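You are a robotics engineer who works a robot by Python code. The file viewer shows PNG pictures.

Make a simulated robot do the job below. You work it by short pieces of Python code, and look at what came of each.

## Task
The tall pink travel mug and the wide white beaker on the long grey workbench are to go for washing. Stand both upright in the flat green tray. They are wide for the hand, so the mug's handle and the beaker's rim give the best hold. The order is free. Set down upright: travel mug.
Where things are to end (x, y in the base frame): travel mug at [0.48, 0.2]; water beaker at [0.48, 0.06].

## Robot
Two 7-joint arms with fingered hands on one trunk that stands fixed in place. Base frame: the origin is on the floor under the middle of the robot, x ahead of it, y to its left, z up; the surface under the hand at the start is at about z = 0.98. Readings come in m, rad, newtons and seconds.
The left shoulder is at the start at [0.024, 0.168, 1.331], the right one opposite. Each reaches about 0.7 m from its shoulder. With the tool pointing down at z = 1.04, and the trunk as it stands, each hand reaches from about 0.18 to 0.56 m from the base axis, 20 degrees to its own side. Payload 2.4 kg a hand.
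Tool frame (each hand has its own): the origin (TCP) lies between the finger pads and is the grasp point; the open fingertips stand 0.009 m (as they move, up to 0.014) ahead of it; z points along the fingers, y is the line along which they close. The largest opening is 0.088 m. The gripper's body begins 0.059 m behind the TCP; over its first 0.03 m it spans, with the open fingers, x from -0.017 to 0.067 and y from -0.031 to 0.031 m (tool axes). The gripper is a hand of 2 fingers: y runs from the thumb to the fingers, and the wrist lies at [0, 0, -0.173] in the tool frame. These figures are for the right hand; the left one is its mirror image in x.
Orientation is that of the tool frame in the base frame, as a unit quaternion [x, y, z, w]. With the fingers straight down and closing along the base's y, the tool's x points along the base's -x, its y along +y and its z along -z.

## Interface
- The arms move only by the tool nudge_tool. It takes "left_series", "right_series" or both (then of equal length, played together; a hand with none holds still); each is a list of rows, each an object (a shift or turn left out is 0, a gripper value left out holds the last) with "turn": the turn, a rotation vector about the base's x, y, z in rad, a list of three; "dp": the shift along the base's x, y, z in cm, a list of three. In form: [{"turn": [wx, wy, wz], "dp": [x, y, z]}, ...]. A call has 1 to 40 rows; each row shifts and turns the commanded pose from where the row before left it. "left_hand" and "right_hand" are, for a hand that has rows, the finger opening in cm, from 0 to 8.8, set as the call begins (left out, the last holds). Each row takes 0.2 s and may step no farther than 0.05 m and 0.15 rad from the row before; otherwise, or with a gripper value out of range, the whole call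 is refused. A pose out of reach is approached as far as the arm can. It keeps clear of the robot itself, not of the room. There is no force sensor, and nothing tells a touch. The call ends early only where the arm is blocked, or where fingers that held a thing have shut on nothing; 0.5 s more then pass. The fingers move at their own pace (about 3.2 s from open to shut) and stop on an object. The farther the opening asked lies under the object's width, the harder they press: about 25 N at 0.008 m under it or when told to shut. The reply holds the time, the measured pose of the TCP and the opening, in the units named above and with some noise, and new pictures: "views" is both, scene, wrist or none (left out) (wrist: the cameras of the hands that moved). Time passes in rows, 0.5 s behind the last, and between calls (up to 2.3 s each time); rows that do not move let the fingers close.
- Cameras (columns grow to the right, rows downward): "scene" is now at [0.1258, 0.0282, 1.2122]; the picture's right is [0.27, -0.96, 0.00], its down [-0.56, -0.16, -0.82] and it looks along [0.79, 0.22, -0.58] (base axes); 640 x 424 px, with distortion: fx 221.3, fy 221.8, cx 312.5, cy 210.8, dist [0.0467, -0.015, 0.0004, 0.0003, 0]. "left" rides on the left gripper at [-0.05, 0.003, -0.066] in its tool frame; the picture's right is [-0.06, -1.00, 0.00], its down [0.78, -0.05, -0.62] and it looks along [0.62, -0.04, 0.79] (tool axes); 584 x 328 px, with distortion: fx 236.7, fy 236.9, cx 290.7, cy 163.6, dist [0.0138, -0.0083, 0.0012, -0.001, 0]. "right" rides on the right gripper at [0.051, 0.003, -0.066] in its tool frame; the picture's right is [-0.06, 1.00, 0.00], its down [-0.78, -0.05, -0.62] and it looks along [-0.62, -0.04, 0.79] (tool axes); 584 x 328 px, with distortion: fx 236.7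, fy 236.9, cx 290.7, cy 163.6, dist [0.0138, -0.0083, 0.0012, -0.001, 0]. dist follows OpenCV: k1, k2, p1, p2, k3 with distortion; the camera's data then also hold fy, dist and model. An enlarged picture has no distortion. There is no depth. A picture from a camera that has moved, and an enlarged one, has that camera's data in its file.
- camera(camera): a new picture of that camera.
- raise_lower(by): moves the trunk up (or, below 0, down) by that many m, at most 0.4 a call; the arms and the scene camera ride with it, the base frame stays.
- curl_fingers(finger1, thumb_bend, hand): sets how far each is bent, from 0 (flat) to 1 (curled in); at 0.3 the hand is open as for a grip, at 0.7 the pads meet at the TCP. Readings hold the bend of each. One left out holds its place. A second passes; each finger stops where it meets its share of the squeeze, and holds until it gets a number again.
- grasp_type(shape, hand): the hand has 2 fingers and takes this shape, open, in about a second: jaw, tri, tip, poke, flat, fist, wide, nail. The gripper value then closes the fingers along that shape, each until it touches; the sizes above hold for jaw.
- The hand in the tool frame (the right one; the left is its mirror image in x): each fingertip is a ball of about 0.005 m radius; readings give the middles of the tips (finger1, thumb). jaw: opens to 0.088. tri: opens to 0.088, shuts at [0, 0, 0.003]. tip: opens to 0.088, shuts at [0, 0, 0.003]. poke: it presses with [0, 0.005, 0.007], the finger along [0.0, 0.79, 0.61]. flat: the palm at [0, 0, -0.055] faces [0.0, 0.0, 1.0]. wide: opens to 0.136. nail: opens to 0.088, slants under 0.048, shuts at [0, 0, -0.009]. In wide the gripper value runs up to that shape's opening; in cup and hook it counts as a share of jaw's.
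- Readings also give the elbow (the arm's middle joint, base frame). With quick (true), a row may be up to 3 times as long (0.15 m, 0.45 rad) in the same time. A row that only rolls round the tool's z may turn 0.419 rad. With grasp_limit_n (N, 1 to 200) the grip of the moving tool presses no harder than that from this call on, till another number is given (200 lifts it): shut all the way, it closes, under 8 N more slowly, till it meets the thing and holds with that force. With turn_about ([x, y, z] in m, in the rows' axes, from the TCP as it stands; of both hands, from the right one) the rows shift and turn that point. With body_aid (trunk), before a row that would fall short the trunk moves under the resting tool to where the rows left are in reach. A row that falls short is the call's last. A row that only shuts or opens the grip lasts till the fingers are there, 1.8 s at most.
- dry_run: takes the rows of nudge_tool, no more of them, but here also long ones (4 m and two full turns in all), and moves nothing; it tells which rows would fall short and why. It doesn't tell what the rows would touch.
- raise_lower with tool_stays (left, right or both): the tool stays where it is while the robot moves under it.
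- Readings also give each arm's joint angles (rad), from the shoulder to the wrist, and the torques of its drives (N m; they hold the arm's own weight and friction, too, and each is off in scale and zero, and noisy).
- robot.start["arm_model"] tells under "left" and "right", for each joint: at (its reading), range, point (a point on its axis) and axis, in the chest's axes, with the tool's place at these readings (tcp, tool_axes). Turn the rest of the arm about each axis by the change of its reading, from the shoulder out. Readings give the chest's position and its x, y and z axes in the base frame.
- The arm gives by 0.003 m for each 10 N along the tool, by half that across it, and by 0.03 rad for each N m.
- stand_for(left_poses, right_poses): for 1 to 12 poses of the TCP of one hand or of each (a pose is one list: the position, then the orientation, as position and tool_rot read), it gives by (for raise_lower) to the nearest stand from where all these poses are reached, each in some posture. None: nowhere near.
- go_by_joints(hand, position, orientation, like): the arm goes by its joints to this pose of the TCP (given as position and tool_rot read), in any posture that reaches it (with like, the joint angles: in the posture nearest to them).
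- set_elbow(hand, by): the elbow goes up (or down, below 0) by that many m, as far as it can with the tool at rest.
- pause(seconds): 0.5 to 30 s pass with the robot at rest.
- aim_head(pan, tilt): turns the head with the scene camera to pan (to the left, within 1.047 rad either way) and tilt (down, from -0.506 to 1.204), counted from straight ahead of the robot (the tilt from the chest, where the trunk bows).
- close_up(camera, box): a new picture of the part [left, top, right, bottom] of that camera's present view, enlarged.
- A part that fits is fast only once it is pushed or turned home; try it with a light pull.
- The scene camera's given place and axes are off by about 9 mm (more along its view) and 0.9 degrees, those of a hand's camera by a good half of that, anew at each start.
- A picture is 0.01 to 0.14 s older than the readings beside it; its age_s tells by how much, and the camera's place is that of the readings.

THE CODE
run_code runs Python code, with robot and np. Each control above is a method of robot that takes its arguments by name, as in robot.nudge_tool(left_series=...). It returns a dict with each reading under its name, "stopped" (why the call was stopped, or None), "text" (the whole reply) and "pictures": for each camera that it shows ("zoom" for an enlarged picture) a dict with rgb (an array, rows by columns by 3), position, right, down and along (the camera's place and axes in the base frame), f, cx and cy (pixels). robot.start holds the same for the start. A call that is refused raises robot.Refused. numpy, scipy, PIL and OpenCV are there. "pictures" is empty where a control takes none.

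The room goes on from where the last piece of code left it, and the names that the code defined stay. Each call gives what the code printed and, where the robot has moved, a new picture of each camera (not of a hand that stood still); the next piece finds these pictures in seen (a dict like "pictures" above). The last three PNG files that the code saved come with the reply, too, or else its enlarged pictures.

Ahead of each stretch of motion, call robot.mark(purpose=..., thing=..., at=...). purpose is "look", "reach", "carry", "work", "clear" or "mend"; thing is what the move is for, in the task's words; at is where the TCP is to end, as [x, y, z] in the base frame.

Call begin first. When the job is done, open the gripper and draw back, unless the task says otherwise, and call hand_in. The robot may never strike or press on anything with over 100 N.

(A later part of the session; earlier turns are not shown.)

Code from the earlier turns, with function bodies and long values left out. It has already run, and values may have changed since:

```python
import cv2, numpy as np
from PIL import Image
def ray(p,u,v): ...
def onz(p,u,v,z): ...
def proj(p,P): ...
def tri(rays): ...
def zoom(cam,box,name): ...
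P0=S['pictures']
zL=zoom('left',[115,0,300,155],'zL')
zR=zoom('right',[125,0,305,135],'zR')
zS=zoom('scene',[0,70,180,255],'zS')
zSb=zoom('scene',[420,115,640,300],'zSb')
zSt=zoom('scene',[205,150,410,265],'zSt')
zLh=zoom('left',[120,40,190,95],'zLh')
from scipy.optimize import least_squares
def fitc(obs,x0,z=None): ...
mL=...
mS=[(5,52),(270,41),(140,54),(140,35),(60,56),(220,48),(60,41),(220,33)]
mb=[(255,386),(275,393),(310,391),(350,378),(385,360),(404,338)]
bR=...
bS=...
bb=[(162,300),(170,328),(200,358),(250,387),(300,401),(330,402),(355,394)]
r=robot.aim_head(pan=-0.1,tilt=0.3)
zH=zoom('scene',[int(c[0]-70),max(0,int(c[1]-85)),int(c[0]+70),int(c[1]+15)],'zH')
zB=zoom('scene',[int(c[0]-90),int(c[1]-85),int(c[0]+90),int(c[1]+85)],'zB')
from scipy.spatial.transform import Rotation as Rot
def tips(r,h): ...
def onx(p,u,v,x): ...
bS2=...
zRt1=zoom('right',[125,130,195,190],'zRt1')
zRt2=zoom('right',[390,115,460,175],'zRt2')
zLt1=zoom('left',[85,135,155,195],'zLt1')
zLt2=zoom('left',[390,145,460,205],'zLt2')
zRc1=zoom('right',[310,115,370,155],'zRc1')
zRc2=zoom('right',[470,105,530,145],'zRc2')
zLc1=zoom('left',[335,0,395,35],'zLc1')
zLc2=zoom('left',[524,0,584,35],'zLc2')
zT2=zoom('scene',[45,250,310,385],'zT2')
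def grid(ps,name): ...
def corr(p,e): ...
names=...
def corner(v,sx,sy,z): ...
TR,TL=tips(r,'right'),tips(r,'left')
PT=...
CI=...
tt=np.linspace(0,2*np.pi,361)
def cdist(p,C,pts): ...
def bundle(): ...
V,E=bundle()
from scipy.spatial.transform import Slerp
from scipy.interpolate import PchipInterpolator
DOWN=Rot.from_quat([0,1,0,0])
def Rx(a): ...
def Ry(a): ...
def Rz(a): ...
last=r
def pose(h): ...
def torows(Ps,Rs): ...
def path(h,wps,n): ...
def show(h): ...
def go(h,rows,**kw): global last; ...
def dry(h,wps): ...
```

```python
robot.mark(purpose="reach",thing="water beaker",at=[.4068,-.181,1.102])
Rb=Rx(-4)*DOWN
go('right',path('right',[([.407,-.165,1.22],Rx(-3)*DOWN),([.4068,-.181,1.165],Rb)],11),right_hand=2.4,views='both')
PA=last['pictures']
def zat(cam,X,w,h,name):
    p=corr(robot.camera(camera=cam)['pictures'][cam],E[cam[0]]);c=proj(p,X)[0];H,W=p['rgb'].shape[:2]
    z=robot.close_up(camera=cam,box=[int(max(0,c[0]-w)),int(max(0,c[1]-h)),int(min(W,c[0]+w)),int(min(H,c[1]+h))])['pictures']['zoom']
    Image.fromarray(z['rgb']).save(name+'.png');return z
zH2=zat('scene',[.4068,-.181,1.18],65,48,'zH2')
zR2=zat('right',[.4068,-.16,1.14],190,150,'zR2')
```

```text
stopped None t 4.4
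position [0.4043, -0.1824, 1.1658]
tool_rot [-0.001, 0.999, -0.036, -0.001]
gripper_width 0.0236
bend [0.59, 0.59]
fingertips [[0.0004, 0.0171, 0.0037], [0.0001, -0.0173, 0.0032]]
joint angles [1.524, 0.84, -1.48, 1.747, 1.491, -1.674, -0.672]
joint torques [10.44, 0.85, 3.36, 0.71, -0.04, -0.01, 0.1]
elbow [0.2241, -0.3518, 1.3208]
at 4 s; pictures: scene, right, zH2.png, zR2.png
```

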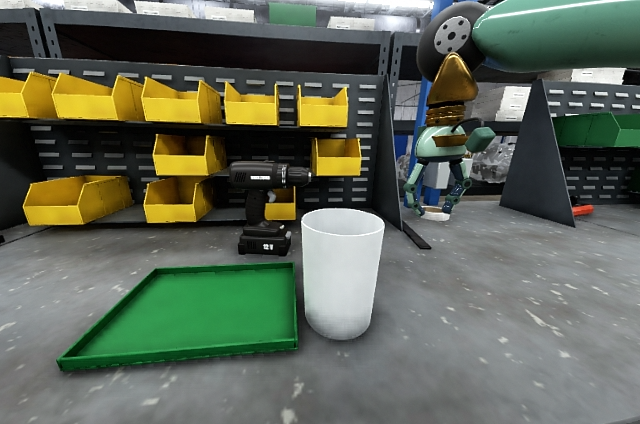

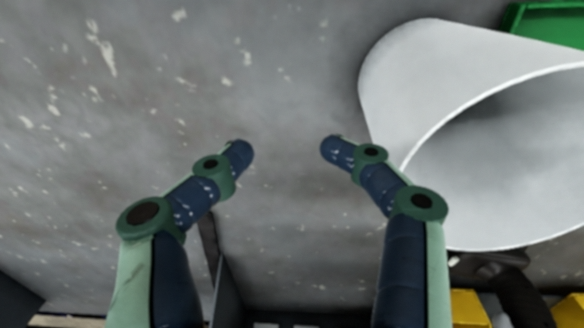

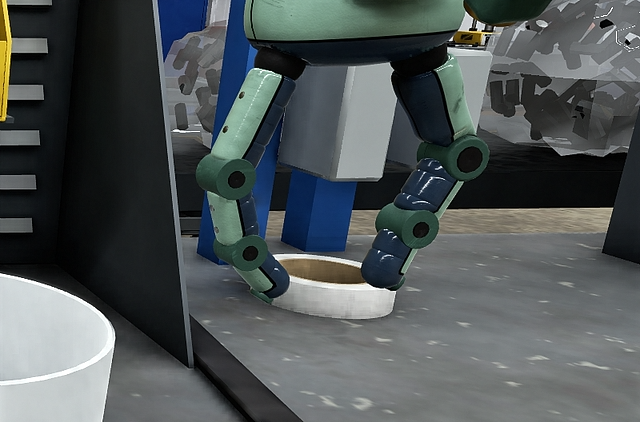

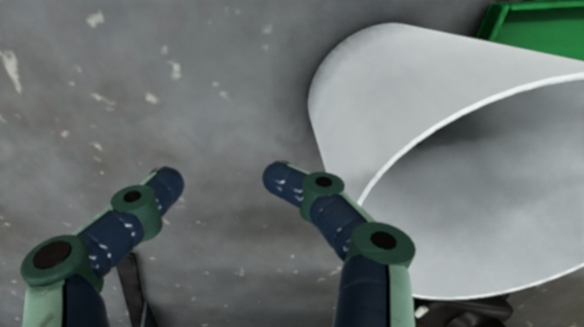

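```python
zB3=zat('scene',[.45,-.07,1.06],80,75,'zB3')
zR3=zoom('right',[340,0,584,270],'zR3')
pl=robot.camera(camera='left')['pictures']['left'];Image.fromarray(pl['rgb']).save('l.png')
```

```text
zR3 {'position': array([ 0.3527, -0.1769,  1.2305]), 'right': array([ 0.0613,  0.9957, -0.0706]), 'down': array([ 0.7845, -0.0043,  0.6201]), 'along': array([ 0.617 , -0.0934, -0.7814]), 'f': 284.9, 'cx': 224.8, 'cy': 199.6, 'age_s': 0.018, 'rgb': (327, 584, 3)}
at 4 s; pictures: zB3.png, zR3.png, l.png
```

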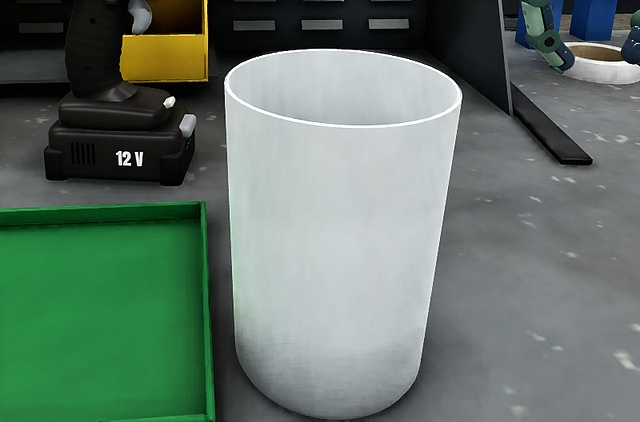

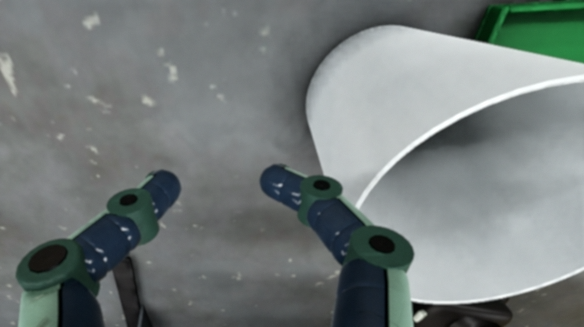

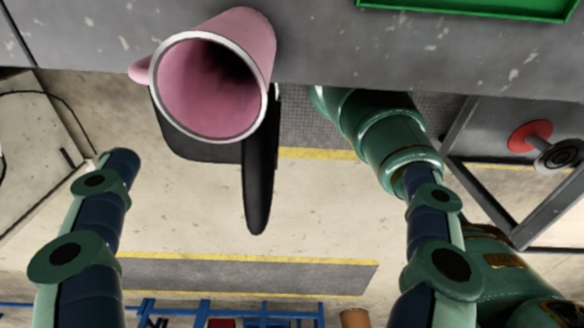

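```python
bS3=[(224,83),(235,67),(270,54),(320,48),(370,51),(420,63),(450,78),(462,96),(447,114),(410,125),(360,128),(310,125),(265,114),(235,99)]
bR3=[(354,207),(378,173),(420,137),(470,105),(530,83),(580,73),(580,273),(530,292),(480,302),(430,304)]
cs=lambda p:corr(p,E['s']);cr=lambda p:corr(p,E['r']);cl=lambda p:corr(p,E['l'])
print(fitc([(cs(zB3),bS3)],[.45,-.07,.058],V['bz']),fitc([(cr(zR3),bR3)],[.45,-.07,.058],V['bz']))
print(fitc([(cs(zB3),[(236,355),(250,385),(290,410),(340,419),(385,408),(417,378)])],[.45,-.07,.052],V['z0']),fitc([(cr(zR3),[(306,105),(312,75),(335,47),(365,29),(395,25)])],[.45,-.07,.052],V['z0']))
p,R=pose('right')
for q,x in [((236,180),-.007),((250,254),-.006),((270,279),0),((469,159),-.008),((420,229),-.007),((382,269),0),((280,65),0),((420,65),0)]:
    print(q,R.inv().apply(onx(cs(zH2),*q,p[0]+x)-p).round(4))
```

```text
(array([ 0.4419, -0.0746,  0.0584]), np.float64(0.72)) (array([ 0.4418, -0.0739,  0.0594]), np.float64(0.6))
(array([ 0.4433, -0.0744,  0.0527]), np.float64(0.83)) (array([ 0.4411, -0.0762,  0.0512]), np.float64(0.4))
(236, 180) [ 0.007   0.0334 -0.0291]
(250, 254) [ 0.006   0.0271 -0.0073]
(270, 279) [-0.      0.0168  0.0027]
(469, 159) [ 0.0081 -0.033  -0.03  ]
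(420, 229) [ 0.0071 -0.0221 -0.0107]
(382, 269) [ 0.     -0.0174  0.0027]
(280, 65) [ 0.0001  0.0193 -0.0583]
(420, 65) [ 0.0002 -0.0212 -0.0556]
at 4 s; pictures: none, as the robot has not moved
```

```python
rr=robot.camera(camera='scene');print(rr.get('right_position'))
if 'right_position' in rr: last=rr
Rb=Rx(19)*DOWN
G=np.array([.442,-.131,1.093])
wps=[([.438,-.136,1.162],Rx(14)*DOWN),([.442,-.132,1.14],Rb),(G,Rb)]
dry('right',wps+[(G+[0,0,.045],Rb),([.48,.0035,1.138],Rb),([.48,.0035,1.096],Rb)])
robot.mark(purpose="reach",thing="water beaker",at=G.tolist())
go('right',path('right',wps,13),views='both')
zH3=zat('scene',G+[0,0,.04],65,48,'zH3')
zR4=zat('right',G+[0,0,.02],190,150,'zR4')
```

```text
None
every row is in reach
right fingertips at the last pose, as now bent (base frame): [[0.48, 0.021, 1.097], [0.48, -0.011, 1.086]]
stopped None t 7.4
position [0.4414, -0.1296, 1.0916]
tool_rot [-0.002, 0.986, 0.166, 0.002]
gripper_width 0.0236
bend [0.59, 0.59]
fingertips [[0.0004, 0.0171, 0.0037], [0.0001, -0.0173, 0.0032]]
joint angles [1.285, 0.749, -1.407, 1.48, 1.609, -1.285, -0.899]
joint torques [11.1, 0.89, 3.38, 0.84, 0.0, 0.04, 0.05]
elbow [0.2315, -0.3297, 1.2693]
at 7 s; pictures: scene, right, zH3.png, zR4.png
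```

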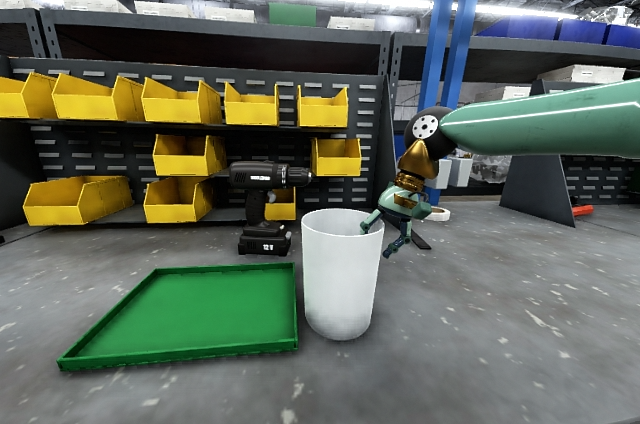

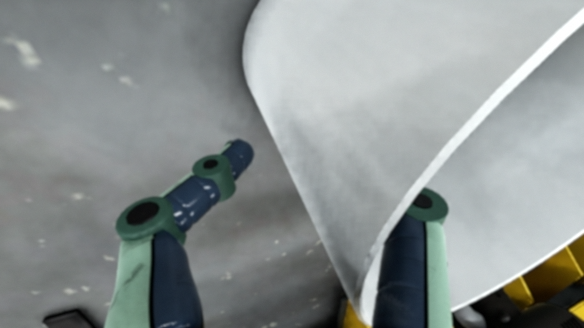

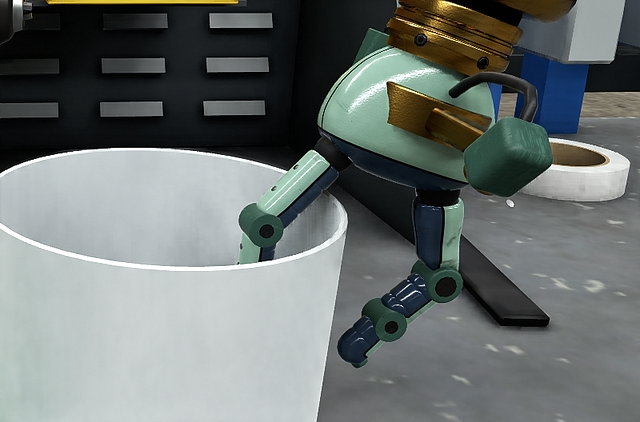

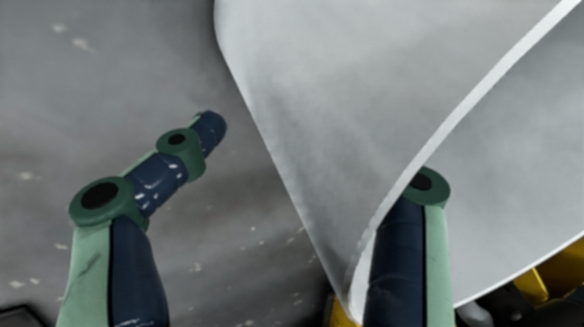

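```python
go('right',[{'dp':[0,-.1,0]}]+[{'dp':[0,0,0]}]*4,right_hand=0,views='both')
zB4=zat('scene',[.442,-.09,1.08],100,85,'zB4')
```

```text
stopped None t 8.8
position [0.4423, -0.132, 1.0908]
tool_rot [-0.001, 0.986, 0.164, 0.003]
gripper_width 0.0058
bend [0.7, 0.73]
fingertips [[0.0006, 0.0058, 0.0011], [-0.0003, -0.0029, 0.0012]]
joint angles [1.283, 0.75, -1.407, 1.478, 1.609, -1.285, -0.902]
joint torques [11.54, 0.69, 3.7, 1.25, 0.05, 0.08, 0.14]
elbow [0.2315, -0.3297, 1.2693]
at 9 s; pictures: scene, right, zB4.png
```

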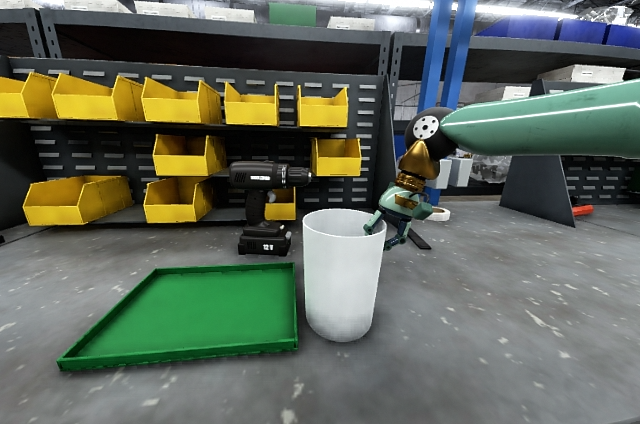

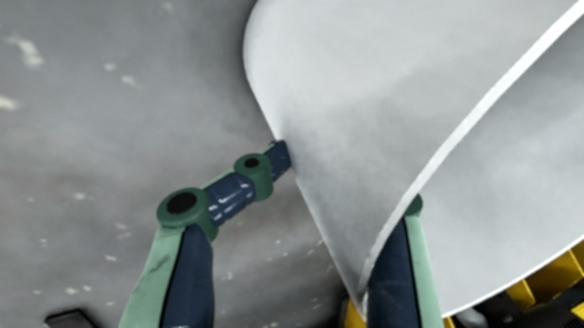

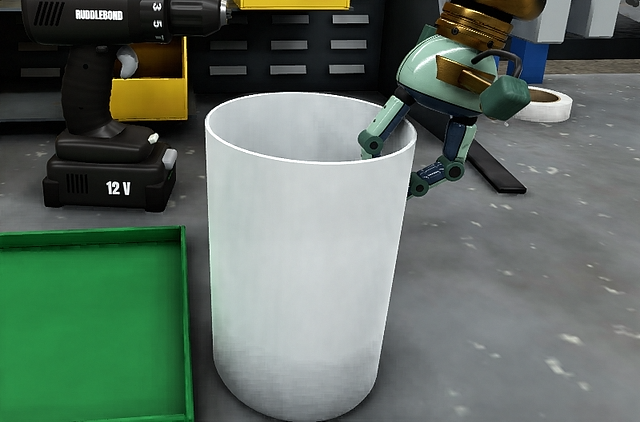

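```python
print(fitc([(cs(zB4),[(205,123),(215,108),(250,96),(300,92),(350,96),(405,116),(416,134),(400,152),(365,161),(320,163),(270,158),(230,146)])],[.45,-.07,.058],V['bz']))
gB=last
robot.mark(purpose="carry",thing="water beaker",at=[.48,.004,1.095])
def rel(dps,n,turns=None):
    Ps=np.array([[0,0,0]]+list(dps),float);Rs=Rot.concatenate([Rot.identity()]+(turns or [Rot.identity()]*len(dps)))
    d=[max(np.linalg.norm(Ps[i+1]-Ps[i]),.12*(Rs[i+1]*Rs[i].inv()).magnitude(),1e-5) for i in range(len(dps))]
    s=np.r_[0,np.cumsum(d)];s/=s[-1];u=np.clip((1-np.cos(np.linspace(0,np.pi,n+1)))/2,0,1)
    return torows(PchipInterpolator(s,Ps)(u),Slerp(s,Rs)(u))
go('right',rel([[0,0,.02],[.002,.007,.048]],6),views='both')
zB5=zat('scene',[.444,-.085,1.12],100,85,'zB5')
```

```text
(array([ 0.4407, -0.0766,  0.0587]), np.float64(0.75))
stopped None t 10.5
position [0.4434, -0.1228, 1.1406]
tool_rot [-0.001, 0.986, 0.168, -0.003]
gripper_width 0.006
bend [0.7, 0.73]
fingertips [[0.0006, 0.0058, 0.0011], [-0.0003, -0.0009, 0.0]]
joint angles [1.367, 0.744, -1.36, 1.51, 1.656, -1.393, -0.845]
joint torques [12.02, 1.35, 3.66, 1.13, 0.06, 0.11, 0.12]
elbow [0.2381, -0.33, 1.2906]
at 10 s; pictures: scene, right, zB5.png
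```

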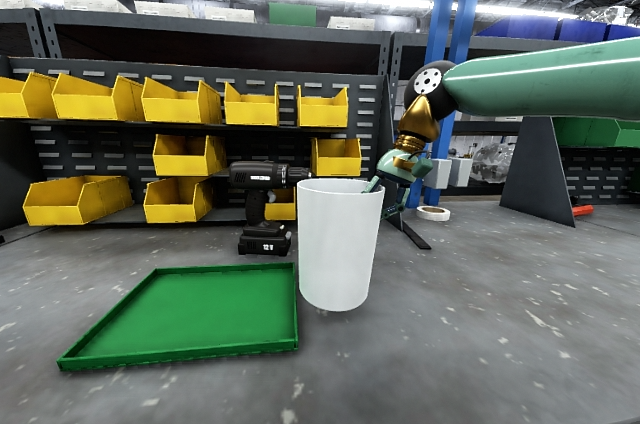

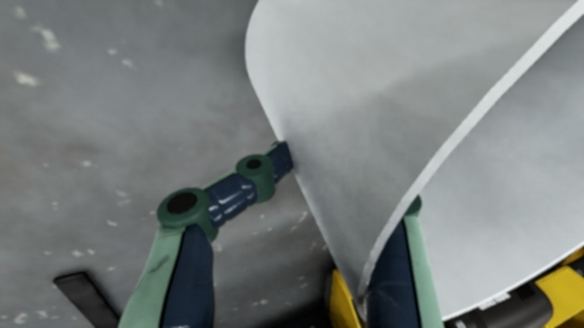

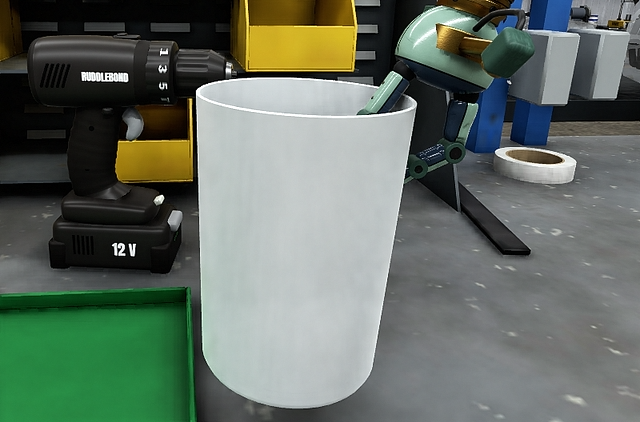

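```python
def circ(c,R,r,h): return c+R.apply(np.stack([r*np.cos(tt),r*np.sin(tt),h+0*tt],1))
def fitcup(obs,c0,prior=.01):
    def res(x):
        R=Rot.from_rotvec([x[3],x[4],0]);o=[]
        for p,pts,rad,h in obs:o+=list(cdist(p,circ(x[:3],R,rad,h),pts)/.001)
        return np.r_[o,(x[:3]-c0)/prior]
    s=least_squares(res,np.r_[c0,0,0],x_scale=.01)
    print('base',s.x[:3].round(4),'tilt deg',np.degrees(s.x[3:]).round(2),'rms',np.sqrt((s.fun**2).mean()).round(2));return s.x
HB=V['bz']-V['z0']
x=fitcup([(cs(zB5),[(195,91),(210,83),(250,79),(300,80),(350,84),(417,104),(400,112),(360,117),(310,117),(260,112),(220,104)],V['br'],HB),(cs(zB5),[(203,352),(215,376),(250,398),(300,408),(345,399),(370,375)],.0525,0)],np.array([.442,-.067,1.03]))
for p,q,sx,sy in [(zSt,(205,97),1,1),(zSt,(577,149),1,-1),(zT2,(267,108),1,1),(zT2,(596,96),1,-1)]:
    print(onx(cs(p),*q,V['tx']+V['ta']-.002).round(4))
```

```text
base [ 0.4406 -0.0657  1.0321] tilt deg [1.13 0.26] rms 0.3
[0.5767 0.2667 0.9851]
[ 0.5767 -0.005   0.9845]
[0.5767 0.267  0.9849]
[ 0.5767 -0.0034  0.9836]
at 10 s; pictures: none, as the robot has not moved
```

```python
go('right',rel([[.02,.065,.001],[.0375,.1235,-.015],[.038,.1265,-.0458]],15,[Rx(-.3),Rx(-.6),Rx(-.6)]),views='both')
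zB6=zat('scene',[.48,.045,1.07],95,78,'zB6')
```

```text
stopped None t 13.7
position [0.4807, 0.0021, 1.0949]
tool_rot [0.002, 0.987, 0.163, 0.0]
gripper_width 0.005
bend [0.7, 0.74]
fingertips [[0.0006, 0.0058, 0.0011], [0.0, -0.0009, 0.0014]]
joint angles [1.342, 0.278, -1.431, 1.091, 1.562, -1.286, -0.805]
joint torques [12.6, -0.29, 2.78, 0.95, 0.06, -0.02, 0.05]
elbow [0.2816, -0.2189, 1.2678]
at 14 s; pictures: scene, right, zB6.png
```

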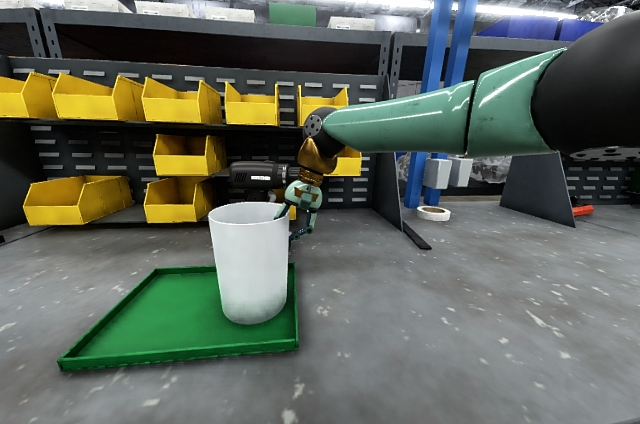

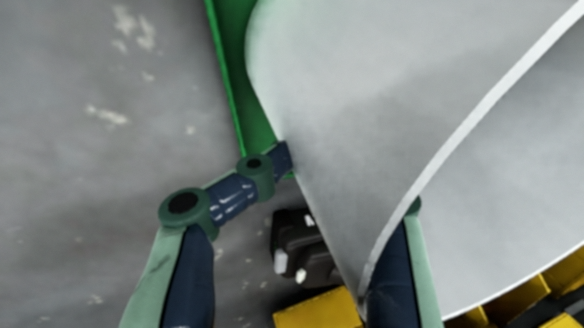

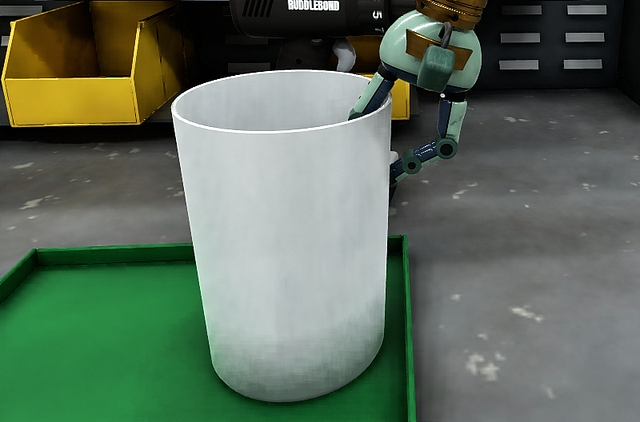

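```python
x=fitcup([(cs(zB6),[(171,108),(182,93),(220,78),(260,72),(300,69),(345,72),(391,98),(378,113),(340,125),(300,131),(260,133),(215,130),(185,122)],V['br'],HB),(cs(zB6),[(212,363),(225,385),(255,400),(290,402),(335,392),(370,367),(384,338)],.0525,0)],np.array([.48,.058,.985]))
```

```text
base [0.4779 0.0602 0.9862] tilt deg [ 0.51 -0.28] rms 0.31
at 14 s; pictures: none, as the robot has not moved
```

```python
go('right',[{'dp':[.05,0,-.13]}])
robot.mark(purpose="clear",thing="water beaker",at=[.40,-.17,1.23])
go('right',[{'dp':[0,0,0]}]*5+rel([[0,0,.035],[0,-.002,.072],[-.025,-.055,.115],[-.08,-.172,.136]],14),right_hand=2.8,views='scene')
```

```text
stopped None t 14.0
position [0.4808, 0.0023, 1.0946]
tool_rot [0.002, 0.987, 0.163, 0.0]
gripper_width 0.005
bend [0.7, 0.74]
fingertips [[0.0006, 0.0058, 0.0011], [0.0, -0.0009, 0.0014]]
joint angles [1.342, 0.274, -1.431, 1.086, 1.562, -1.286, -0.806]
joint torques [11.98, -0.45, 2.28, 0.8, 0.02, -0.02, 0.06]
elbow [0.2833, -0.2128, 1.2699]
stopped None t 19.6
position [0.4027, -0.1694, 1.2291]
tool_rot [0.002, 0.987, 0.163, 0.0]
gripper_width 0.029
bend [0.57, 0.57]
fingertips [[0.0005, 0.0197, 0.0024], [0.0002, -0.0206, 0.0028]]
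joint angles [1.485, 0.949, -1.251, 1.717, 1.78, -1.581, -0.784]
joint torques [9.78, 0.72, 3.55, 0.44, -0.01, -0.03, 0.07]
elbow [0.2027, -0.372, 1.3273]
at 20 s; pictures: scene, right
```

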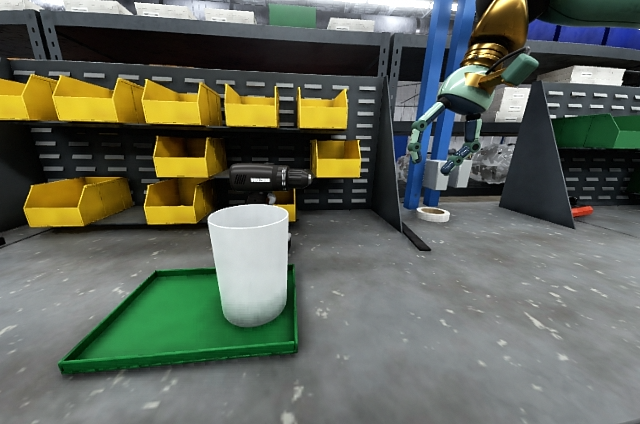

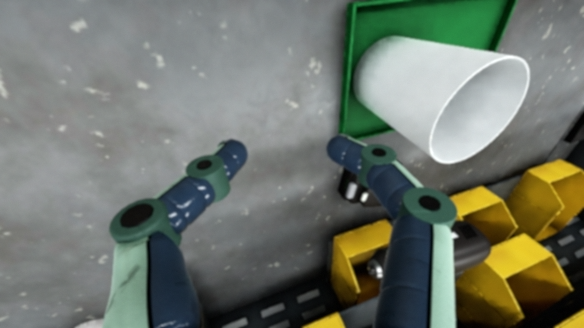

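```python
robot.mark(purpose="look",thing="travel mug",at=list(last['left_position']))
last=robot.aim_head(pan=0.85,tilt=0.3);show('left');print(last['chest position'])
zM=zat('scene',[.325,.413,1.08],80,75,'zM')
zL2=zoom('left',[115,0,300,155],'zL2')
zLh2=zoom('left',[120,40,190,95],'zLh2')
```

```text
stopped None t 21.2
position [0.352, 0.3561, 1.2967]
tool_rot [0.001, 1.0, 0.0, -0.002]
gripper_width 0.0881
bend [0.3, 0.3]
fingertips [[-0.0006, 0.0486, 0.0028], [-0.0008, -0.0502, 0.0033]]
joint angles [1.772, 1.269, -1.333, 1.639, -1.48, 1.977, -1.176]
joint torques [6.03, -1.28, 2.83, 0.17, -0.05, -0.04, -0.01]
elbow [0.1294, 0.4171, 1.3619]
[0.0079, -0.0001, 1.3452]
zL2 {'position': array([0.4032, 0.3603, 1.3635]), 'right': array([ 0.0611, -0.9981,  0.0034]), 'down': array([-0.7826, -0.0458,  0.6208]), 'along': array([-0.6194, -0.0405, -0.784 ]), 'f': 501.4, 'cx': 466.9, 'cy': 345.4, 'age_s': 0.038, 'rgb': (327, 584, 3)}
zLh2 {'position': array([0.4032, 0.3603, 1.3635]), 'right': array([ 0.0611, -0.9981,  0.0034]), 'down': array([-0.7826, -0.0458,  0.6208]), 'along': array([-0.6194, -0.0405, -0.784 ]), 'f': 1412.8, 'cx': 1096.9, 'cy': 734.7, 'age_s': 0.038, 'rgb': (327, 584, 3)}
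at 21 s; pictures: scene, zM.png, zL2.png, zLh2.png
```

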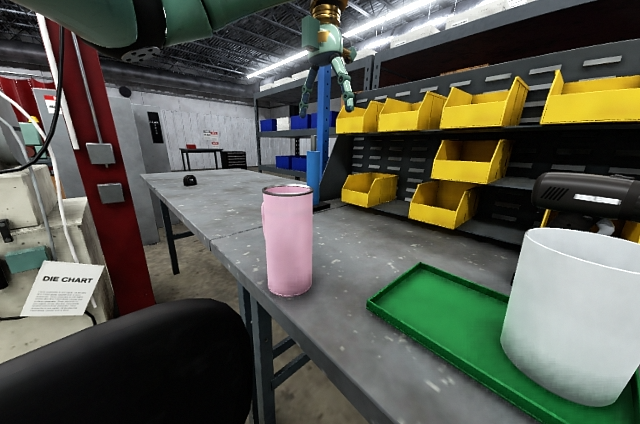

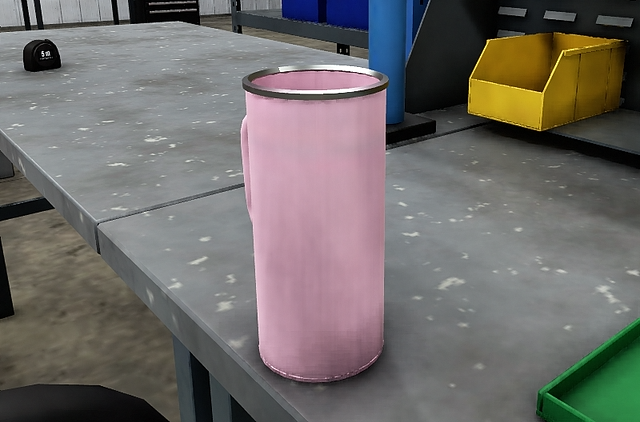

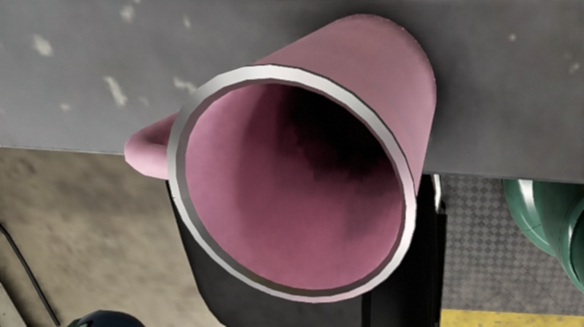

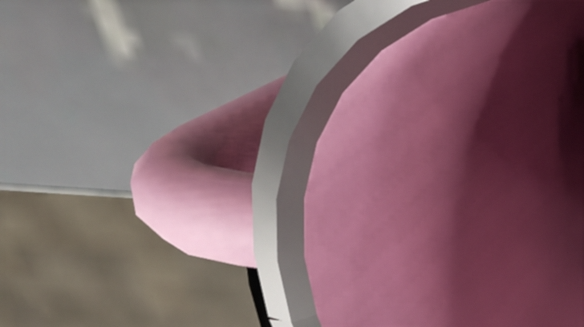

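```python
zMh=zat('scene',[.325,.49,1.105],50,36,'zMh')
print(fitc([(cs(zM),[(242,82),(255,71),(290,66),(330,65),(370,69),(389,79),(370,88),(330,93),(290,93),(258,89)])],[.325,.413,.046],V['mz']),fitc([(cs(zM),[(259,352),(270,370),(295,380),(325,382),(360,373),(383,350)])],[.325,.413,.044],V['z0']))
mc=np.array([V['mx'],V['my']])
for z in (1.12,1.13,1.14,1.15):
    out=[]
    for q in [(138,190),(262,175),(262,268),(262,222),(195,162),(195,257),(293,79)]:
        P=onz(cl(zLh),*q,z)[:2]-mc
        out.append((round(np.hypot(*P),4),round(np.degrees(np.arctan2(P[1],P[0])),1)))
    print(z,[(float(a),float(b)) for a,b in out])
print('chair top',tri([ray(cs(last['pictures']['scene']),200,298),ray(cl(P0['left']),259,120)]))
```

```text
(array([0.3251, 0.4153, 0.046 ]), np.float64(0.23)) (array([0.3253, 0.4148, 0.0445]), np.float64(0.32))
1.12 [(0.0922, 92.2), (0.0713, 89.8), (0.0774, 101.4), (0.0739, 95.8), (0.0814, 88.9), (0.0876, 99.3), (0.064, 76.2)]
1.13 [(0.0857, 90.0), (0.0658, 86.9), (0.071, 99.1), (0.068, 93.2), (0.0756, 86.3), (0.0809, 97.2), (0.0597, 72.5)]
1.14 [(0.0793, 87.4), (0.0606, 83.4), (0.0648, 96.4), (0.0623, 90.1), (0.0699, 83.3), (0.0744, 94.7), (0.0558, 68.2)]
1.15 [(0.0731, 84.4), (0.0556, 79.3), (0.0587, 93.1), (0.0567, 86.3), (0.0645, 79.7), (0.0679, 91.8), (0.0522, 63.3)]
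chair top (array([0.18772181, 0.41002698, 1.00710221]), [np.float64(0.02976911740884304), np.float64(0.029769117408843124)])
at 21 s; pictures: zMh.png
```

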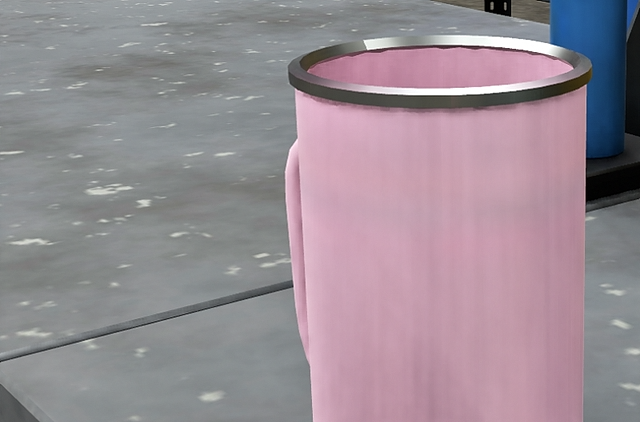

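```python
def ony(p,u,v,y):
    o,d=ray(p,u,v); return o+d*(y-o[1])/d[1]
PS=last['pictures']['scene']
for q in [(0,362),(80,335),(160,305),(200,298),(235,310),(252,350)]: print('chair',ony(cs(PS),*q,.385).round(3))
for q in [(243,150),(274,150),(258,233),(278,90)]: print('chairL',onz(cl(P0['left']),*q,1.02).round(3))
for q in [(297,140),(288,155),(285,180),(290,250),(296,310),(302,345),(309,365)]: print(q,onx(cs(zMh),*q,.3254-.006).round(4))
SIDE=Ry(-90)*DOWN
print(SIDE.as_matrix().round(2))
for roll in (0,20,35):
  for pitch in (0,15):
    Rm=Ry(pitch)*Rx(-roll)*SIDE
    print(roll,pitch)
    dry('left',[([.27,.48,1.20],Ry(45)*SIDE),([.27,.492,1.115],Rm),([.325,.492,1.11],Rm),([.325,.492,1.155],Rm),([.48,.279,1.155],Rm),([.48,.279,1.114],Rm),([.42,.279,1.114],Rm)])
```

```text
chair [-1.000e-03  3.850e-01  1.063e+00]
chair [0.049 0.385 1.061]
chair [0.115 0.385 1.06 ]
chair [0.158 0.385 1.048]
chair [0.202 0.385 1.003]
chair [0.224 0.385 0.911]
chairL [0.165 0.422 1.02 ]
chairL [0.169 0.368 1.02 ]
chairL [-0.071  0.401  1.02 ]
chairL [0.275 0.365 1.02 ]
(297, 140) [0.3194 0.4963 1.1324]
(288, 155) [0.3194 0.5034 1.1254]
(285, 180) [0.3194 0.5067 1.1153]
(290, 250) [0.3194 0.506  1.0887]
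(296, 310) [0.3194 0.504  1.0656]
(302, 345) [0.3194 0.5009 1.0526]
(309, 365) [0.3194 0.4964 1.046 ]
[[-0.  0.  1.]
 [ 0.  1.  0.]
 [-1.  0. -0.]]
0 0
left hand would fall short: row 2, 3, 5, 6, 7 (row 2: joint 2, 7 at its end (1 is at the shoulder); short by 0.01 m and 0.087 rad; another posture of the arm reaches the last pose; with body_aid the robot looks for a place from which the rows are in reach)
left fingertips at the last pose, as now bent (base frame): [[0.421, 0.327, 1.113], [0.421, 0.228, 1.114]]
0 15
every row is in reach
left fingertips at the last pose, as now bent (base frame): [[0.421, 0.327, 1.113], [0.421, 0.228, 1.113]]
20 0
left hand would fall short: row 5, 6, 7 (row 5: joint 2, 3 at its end (1 is at the shoulder); short by 0.172 m and 0.0 rad; another posture of the arm reaches the last pose; with body_aid the robot looks for a place from which the rows are in reach)
left fingertips at the last pose, as now bent (base frame): [[0.421, 0.324, 1.097], [0.421, 0.231, 1.131]]
20 15
every row is in reach
left fingertips at the last pose, as now bent (base frame): [[0.417, 0.324, 1.096], [0.426, 0.231, 1.129]]
35 0
left hand would fall short: row 5, 6, 7 (row 5: joint 2, 3 at its end (1 is at the shoulder); short by 0.17 m and 0.0 rad; another posture of the arm reaches the last pose; with body_aid the robot looks for a place from which the rows are in reach)
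left fingertips at the last pose, as now bent (base frame): [[0.421, 0.318, 1.085], [0.421, 0.237, 1.142]]
35 15
every row is in reach
left fingertips at the last pose, as now bent (base frame): [[0.414, 0.318, 1.086], [0.429, 0.237, 1.141]]
at 21 s; pictures: scene
```

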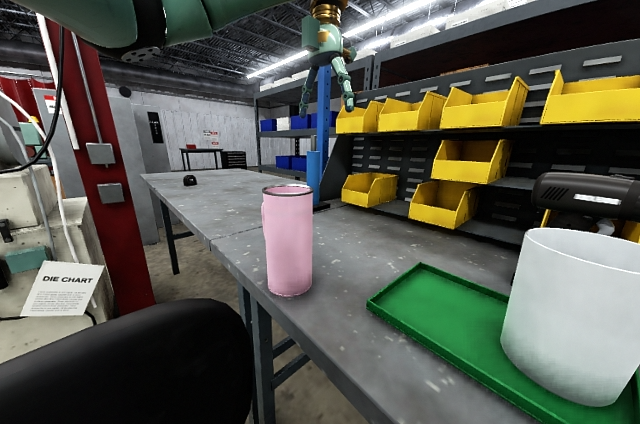

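```python
Rm=Rx(-18)*Ry(40)*SIDE
az=Rm.apply([0,0,1]);print(az,Rm.apply([0,1,0]))
mc=np.array([.3253,.414])
bar=np.array([.3253,.494,1.092]);GM=bar-az*.003
def fingerpts(op):
    k=(op-.0236)/(.088-.0236)
    J=np.array([[.02,-.058,.007],[.0334+k*.006,-.029-k*.003,.0075],[.027+k*.019,-.008-k*.003,.0065],[op/2+.0055,.003,.0058]])
    Q=np.vstack([np.linspace(J[i],J[i+1],8) for i in range(3)])
    return np.vstack([np.c_[0*Q[:,0],s*Q[:,0],Q[:,1]] for s in (1,-1)]),np.r_[Q[:,2],Q[:,2]]
def segd(P,a,b):
    a=np.array(a);b=np.array(b)-a;s=np.clip((P-a)@b/(b@b),0,1);return np.linalg.norm(P-a-s[:,None]*b,axis=1)
def clear(p,R,op,ztop=1.13,rb=.007):
    F,rad=fingerpts(op);W=p+R.apply(F)
    body=np.hypot(np.maximum(np.linalg.norm(W[:,:2]-mc,axis=1)-.0445,0),np.maximum(W[:,2]-1.172,0))-rad
    return [round(float(x),4) for x in (body.min(),(segd(W,[*bar[:2],1.05],[*bar[:2],ztop-.005])-rad-rb).min(),(segd(W,[*mc,ztop],[*bar[:2],ztop])-rad-rb).min())]
for d in (.055,.04,.03,.02,.01,0): print(d,clear(GM-az*d,Rm,.028))
pre=GM-az*.05
wps=[([.305,.455,1.255],Slerp([0,1],Rot.concatenate([DOWN,Rm]))(.5)),(pre+[-.008,0,.045],Rm),(pre,Rm)]
print(pre)
off=np.array([.48,.2,0])-[*mc,0]
dry('left',wps+[(GM,Rm),(GM+[0,0,.05],Rm),(GM+off+[0,0,.05],Rm),(GM+off+[0,0,.003],Rm),(pre+off,Rm),(pre+off+[-.04,.07,.09],Rm)])
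p,R=pose('left')
for i,w in enumerate(path('left',wps,15)):
    p=p+np.array(w['dp'])/100;R=Rot.from_rotvec(w['turn'])*R;print(i,p.round(3),clear(p,R,max(.028,.088-.0055*i)),round(np.linalg.norm(w['turn']),3))
```

```text
[ 0.76604444 -0.1986323  -0.61132734] [ 1.38777878e-17  9.51056516e-01 -3.09016994e-01]
0.055 [0.0324, 0.0305, 0.0294]
0.04 [0.0234, 0.0196, 0.0188]
0.03 [0.0179, 0.0134, 0.0139]
0.02 [0.0129, 0.0083, 0.0115]
0.01 [0.0086, 0.0054, 0.0095]
0 [0.005, 0.0057, 0.0085]
[0.28469964 0.50452751 1.12440035]
every row is in reach
left fingertips at the last pose, as now bent (base frame): [[0.4, 0.406, 1.197], [0.4, 0.312, 1.228]]
0 [0.351 0.359 1.296] [0.1154, 0.1775, 0.1524] 0.012
1 [0.347 0.368 1.295] [0.1137, 0.1729, 0.1501] 0.034
2 [0.34  0.382 1.292] [0.11, 0.1645, 0.1457] 0.055
3 [0.332 0.399 1.287] [0.1038, 0.153, 0.139] 0.074
4 [0.323 0.418 1.279] [0.0946, 0.1393, 0.1296] 0.089
5 [0.314 0.438 1.267] [0.0839, 0.1245, 0.118] 0.101
6 [0.304 0.456 1.254] [0.0752, 0.1102, 0.1052] 0.109
7 [0.294 0.474 1.236] [0.0616, 0.0942, 0.0894] 0.125
8 [0.285 0.491 1.213] [0.0426, 0.078, 0.0737] 0.122
9 [0.279 0.501 1.189] [0.0333, 0.0644, 0.0609] 0.114
10 [0.277 0.505 1.168] [0.0328, 0.0525, 0.05] 0.093
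11 [0.278 0.505 1.15 ] [0.0331, 0.0412, 0.0379] 0.0
12 [0.281 0.505 1.136] [0.0313, 0.0324, 0.0301] 0.0
13 [0.284 0.505 1.127] [0.0299, 0.0279, 0.0264] 0.0
14 [0.285 0.505 1.124] [0.0293, 0.0266, 0.0255] 0.0
at 21 s; pictures: scene
```

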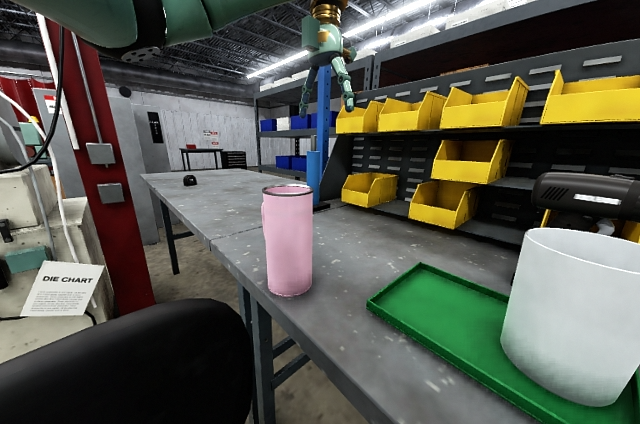

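```python
robot.mark(purpose="reach",thing="travel mug",at=GM.tolist())
go('left',path('left',wps,16),left_hand=2.8,views='both');cmdL=pre.copy()
print((Rot.from_quat(last['left_tool_rot'])*Rm.inv()).as_rotvec(degrees=True))
zM2=zat('scene',[.31,.45,1.10],95,80,'zM2')
zL3=zat('left',[.325,.47,1.10],150,95,'zL3')
```

```text
stopped None t 25.6
position [0.2818, 0.5061, 1.1226]
tool_rot [-0.067, 0.894, -0.141, 0.42]
gripper_width 0.027
bend [0.57, 0.57]
fingertips [[0.0, 0.0191, 0.0047], [0.0002, -0.02, 0.0032]]
joint angles [2.009, 2.053, -2.168, 1.571, -0.955, 0.728, -2.272]
joint torques [0.34, -3.4, 3.09, 0.61, 0.07, -0.12, -0.03]
elbow [-0.0652, 0.4181, 1.2771]
[ 0.03821435 -0.29981811  0.17898879]
at 26 s; pictures: scene, left, zM2.png, zL3.png
```

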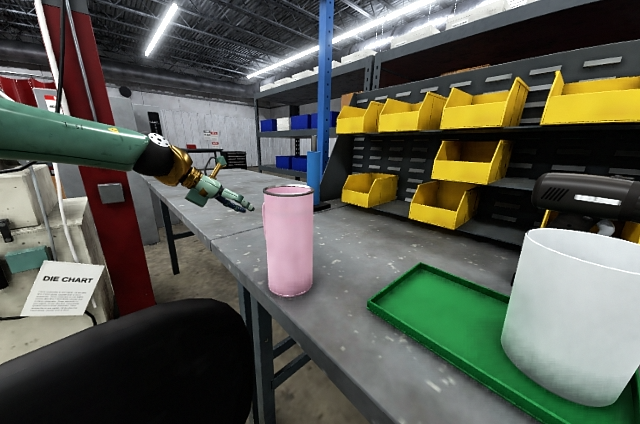

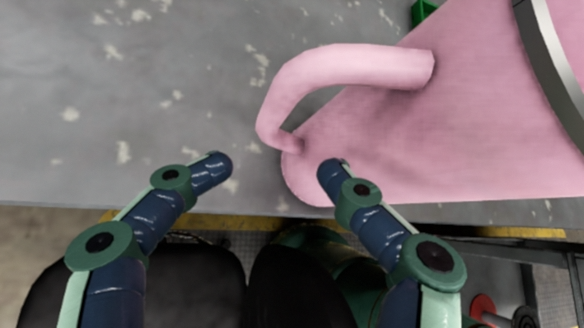

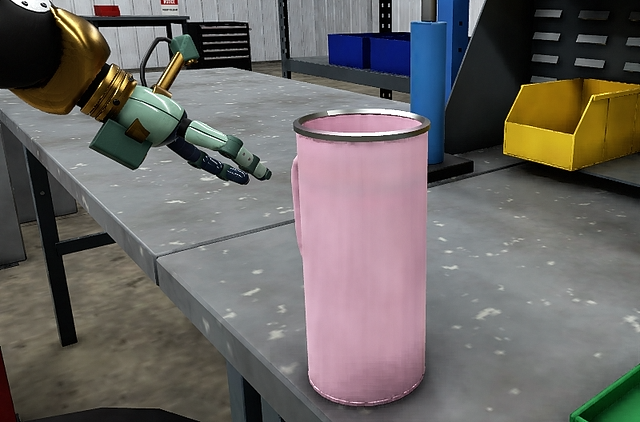

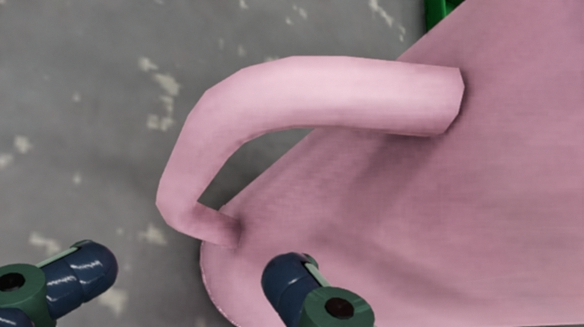

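```python
p,R=pose('left')
print('cam in tool now',R.inv().apply(zL3['position']-p).round(4),R.inv().apply(last['pictures']['left']['position']-p).round(4),'start',Rot.from_quat(r['left_tool_rot']).inv().apply(zLt1['position']-np.array(r['left_position'])).round(4))
T=tips(last,'left');print(proj(cl(zL3),T),proj(cs(zM2),T))
sil=[(cl(zL3),[(455,68),(400,62),(350,57),(290,56),(240,69),(205,92),(185,123),(162,176),(155,203),(168,227),(195,238),(228,248),(235,220),(198,201),(215,175),(240,146),(275,131),(320,127),(380,131),(430,136)]),
(cl(zLh),[(293,79),(230,107),(165,142),(141,167),(138,190),(143,217),(170,240),(195,257),(262,268)]),
(cs(zMh),[(297,140),(288,155),(285,180),(290,250),(296,310),(302,345),(309,365)])]
th=np.linspace(-np.pi/2,np.pi/2,400)
def hline(x):
    ph,a,zc,b,n,rb,dx=x
    rr=(np.abs(np.cos(th))**n+np.abs(np.sin(th))**n)**(-1/n)
    u=.04+a*rr*np.cos(th);z=zc+b*rr*np.sin(th)
    return np.stack([mc[0]+dx+u*np.cos(ph),mc[1]+u*np.sin(ph),z],1)
RS=[ray(p_,*q) for p_,qs in sil for q in qs]
def res(x):
    C=hline(x);return np.r_[[(np.linalg.norm(np.cross(C-o,d),axis=1).min()-x[5])/.001 for o,d in RS],x[6]/.001]
s=least_squares(res,[np.pi/2,.04,1.088,.042,3.5,.007,0],x_scale=[.1,.01,.01,.01,1,.003,.003]);hx=s.x
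print(np.degrees(hx[0]),hx.round(4),s.fun.round(1))
C=hline(hx);print('bar',C[200].round(4))
print('base',fitc([(cl(zL3),[(200,245),(200,275),(210,303),(232,325)])],[.325,.413,.044],V['z0']))
im=zL3['rgb'].copy()
for q in np.vstack([proj(cl(zL3),C[::8]),proj(cl(zL3),circ(np.r_[mc,V['z0']],Rot.identity(),.0441,0))[::4]]): cv2.circle(im,(int(q[0]),int(q[1])),1,(255,255,0),-1)
Image.fromarray(im).save('o.png')
```

```text
cam in tool now [-0.0507  0.0023 -0.0649] [-0.0507  0.0023 -0.0649] start [-0.0509  0.0019 -0.0658]
[[ 91.01858753 269.30015303]
 [290.22629245 285.06343208]] [[242.06607435 178.97245193]
 [261.11000518 173.69294824]]
90.8376179640612 [ 1.5854e+00  4.4500e-02  1.0891e+00  5.0500e-02  3.4555e+00  6.6000e-03
 -1.4000e-03] [ 0.9 -0.8 -1.1  0.1  1.2  1.7  0.6 -1.4 -1.3 -0.1  0.3  2.1 -2.8  1.6
  0.7 -0.6 -0.1  0.8  0.7 -0.6 -1.3 -0.4  0.4  0.8  0.5  0.6 -0.5 -0.3
 -1.4 -0.2  1.1  1.  -0.1 -0.7 -0.7 -1.  -1.4]
bar [0.3227 0.4985 1.0893]
base (array([0.3223, 0.4181, 0.0416]), np.float64(0.32))
at 26 s; pictures: o.png
```

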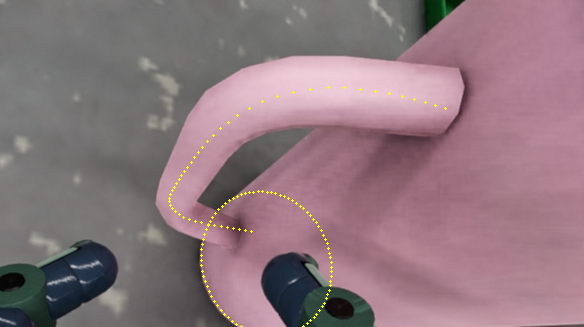

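```python
def hline2(x):
    ph,zc,rb,dx=x[:4];K=np.r_[.04,x[4:],0].reshape(-1,2)
    K=np.vstack([K,K[-2::-1]*[1,-1]]);Q=np.vstack([np.linspace(K[i],K[i+1],40) for i in range(len(K)-1)])
    return np.stack([mc[0]+dx+Q[:,0]*np.cos(ph),mc[1]+Q[:,0]*np.sin(ph),zc+Q[:,1]],1)
x0=np.array([np.pi/2,1.089,.0066,0,.05,.066,.046,.076,.038,.081,.026,.083])
def res(x):
    C=hline2(x);return np.r_[[(np.linalg.norm(np.cross(C-o,d),axis=1).min()-x[2])/.001 for o,d in RS],x[3]/.001,(x-x0)[4:]/.005]
s=least_squares(res,x0,x_scale=.01);print(np.degrees(s.x[0]),s.x.round(4),s.fun.round(1))
C=hline2(s.x)
for z in (1.089,1.095,1.10,1.105): print(C[np.abs(C[:,2]-z).argmin()].round(4))
bar=C[np.abs(C[:,2]-1.097).argmin()].copy();GM=bar-az*.002
print(GM)
for d in (.04,.03,.02,.01,0): print(d,clear(GM-az*d,Rm,.028,1.135))
```

```text
90.56575958024257 [ 1.5807  1.0889  0.0066 -0.0017  0.0547  0.0668  0.0463  0.0801  0.038
  0.0837  0.0264  0.0834] [-0.6 -0.3 -0.1  1.   0.6  1.3  1.1 -0.8 -1.7 -0.   0.6  1.6 -2.1  0.8
 -0.1 -0.3 -0.  -0.2  0.2  0.6 -1.1 -0.   0.1  0.5 -0.4 -0.2 -0.3  0.8
 -0.8  0.1  0.8  0.8  0.4 -0.6 -0.9 -0.9 -1.7  0.9  0.2  0.1  0.8  0.
  0.5  0.1  0.1]
[0.3227 0.4974 1.0889]
[0.3227 0.4975 1.095 ]
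[0.3227 0.4975 1.0998]
[0.3227 0.4976 1.1052]
[0.32119612 0.49788999 1.09829343]
0.04 [0.0272, 0.019, 0.0185]
0.03 [0.0217, 0.0128, 0.0139]
0.02 [0.0167, 0.0079, 0.0117]
0.01 [0.0122, 0.0053, 0.0098]
0 [0.0085, 0.0056, 0.0089]
at 26 s; pictures: none, as the robot has not moved
```

```python
p,R=pose('left')
go('left',rel([GM-p],6),views='both')
zL4=zat('left',[.323,.49,1.105],140,100,'zL4')
zM3=zat('scene',[.315,.49,1.11],45,35,'zM3')
p,R=pose('left');print('bar in tool',R.inv().apply(bar-p).round(4))
im=zL4['rgb'].copy()
for q in proj(cl(zL4),C[::8]): cv2.circle(im,(int(q[0]),int(q[1])),1,(255,255,0),-1)
for q in proj(cl(zL4),np.vstack([tips(last,'left'),bar])): cv2.circle(im,(int(q[0]),int(q[1])),3,(255,0,0),-1)
Image.fromarray(im).save('o.png')
```

```text
stopped None t 27.3
position [0.3206, 0.4952, 1.0995]
tool_rot [-0.068, 0.894, -0.141, 0.42]
gripper_width 0.027
bend [0.57, 0.57]
fingertips [[0.0, 0.0191, 0.0047], [0.0002, -0.02, 0.0032]]
joint angles [2.112, 1.918, -2.386, 1.506, -0.864, 0.592, -2.311]
joint torques [1.0, -4.01, 3.19, 0.61, 0.0, -0.2, -0.01]
elbow [-0.031, 0.4287, 1.2808]
bar in tool [-0.0001  0.0029  0.0027]
at 27 s; pictures: scene, left, zL4.png, zM3.png, o.png
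```

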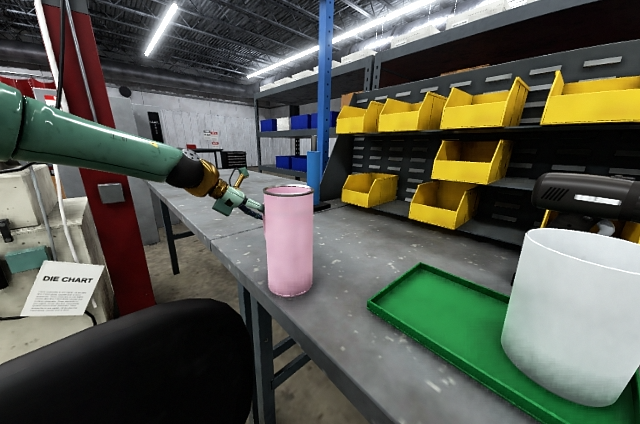

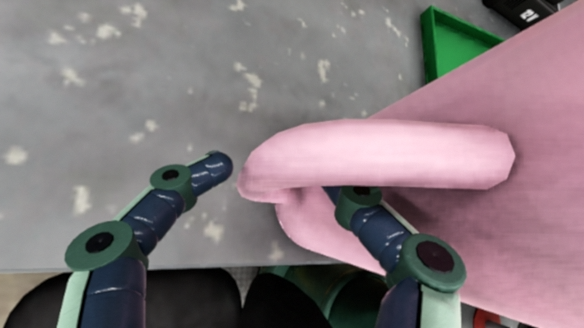

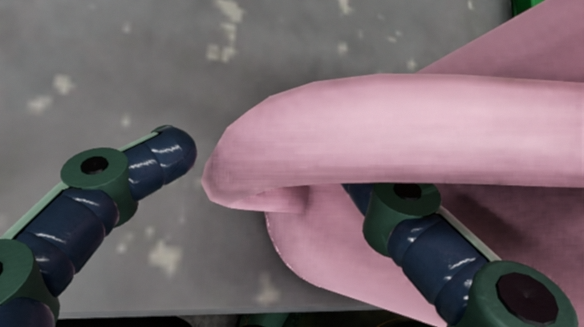

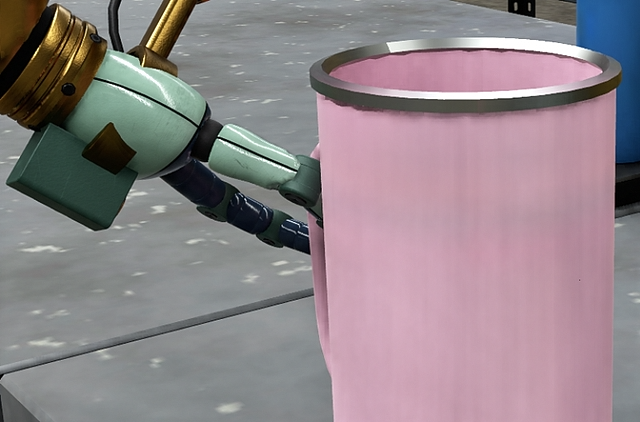

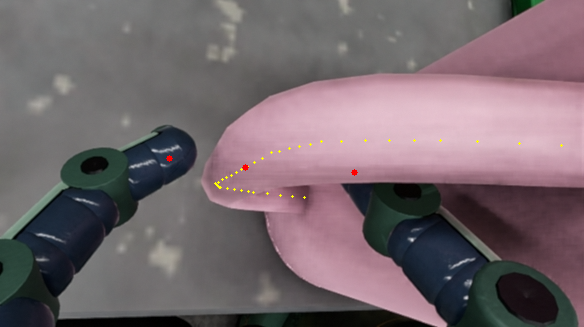

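```python
go('left',[{'dp':[.09,.23,-.03]}]+[{'dp':[0,0,0]}]*6,left_hand=0,views='both')
zL5=zat('left',[.323,.49,1.105],140,100,'zL5')
zM4=zat('scene',[.31,.45,1.10],95,80,'zM4')
```

```text
stopped None t 28.9
position [0.3224, 0.4976, 1.099]
tool_rot [-0.068, 0.894, -0.141, 0.42]
gripper_width 0.0096
bend [0.71, 0.62]
fingertips [[-0.0004, 0.0045, 0.0027], [0.0, -0.0137, 0.0029]]
joint angles [2.124, 1.911, -2.4, 1.489, -0.852, 0.595, -2.325]
joint torques [1.67, -4.66, 3.55, 0.75, 0.18, -0.26, 0.0]
elbow [-0.0274, 0.4283, 1.2784]
at 29 s; pictures: scene, left, zL5.png, zM4.png
```

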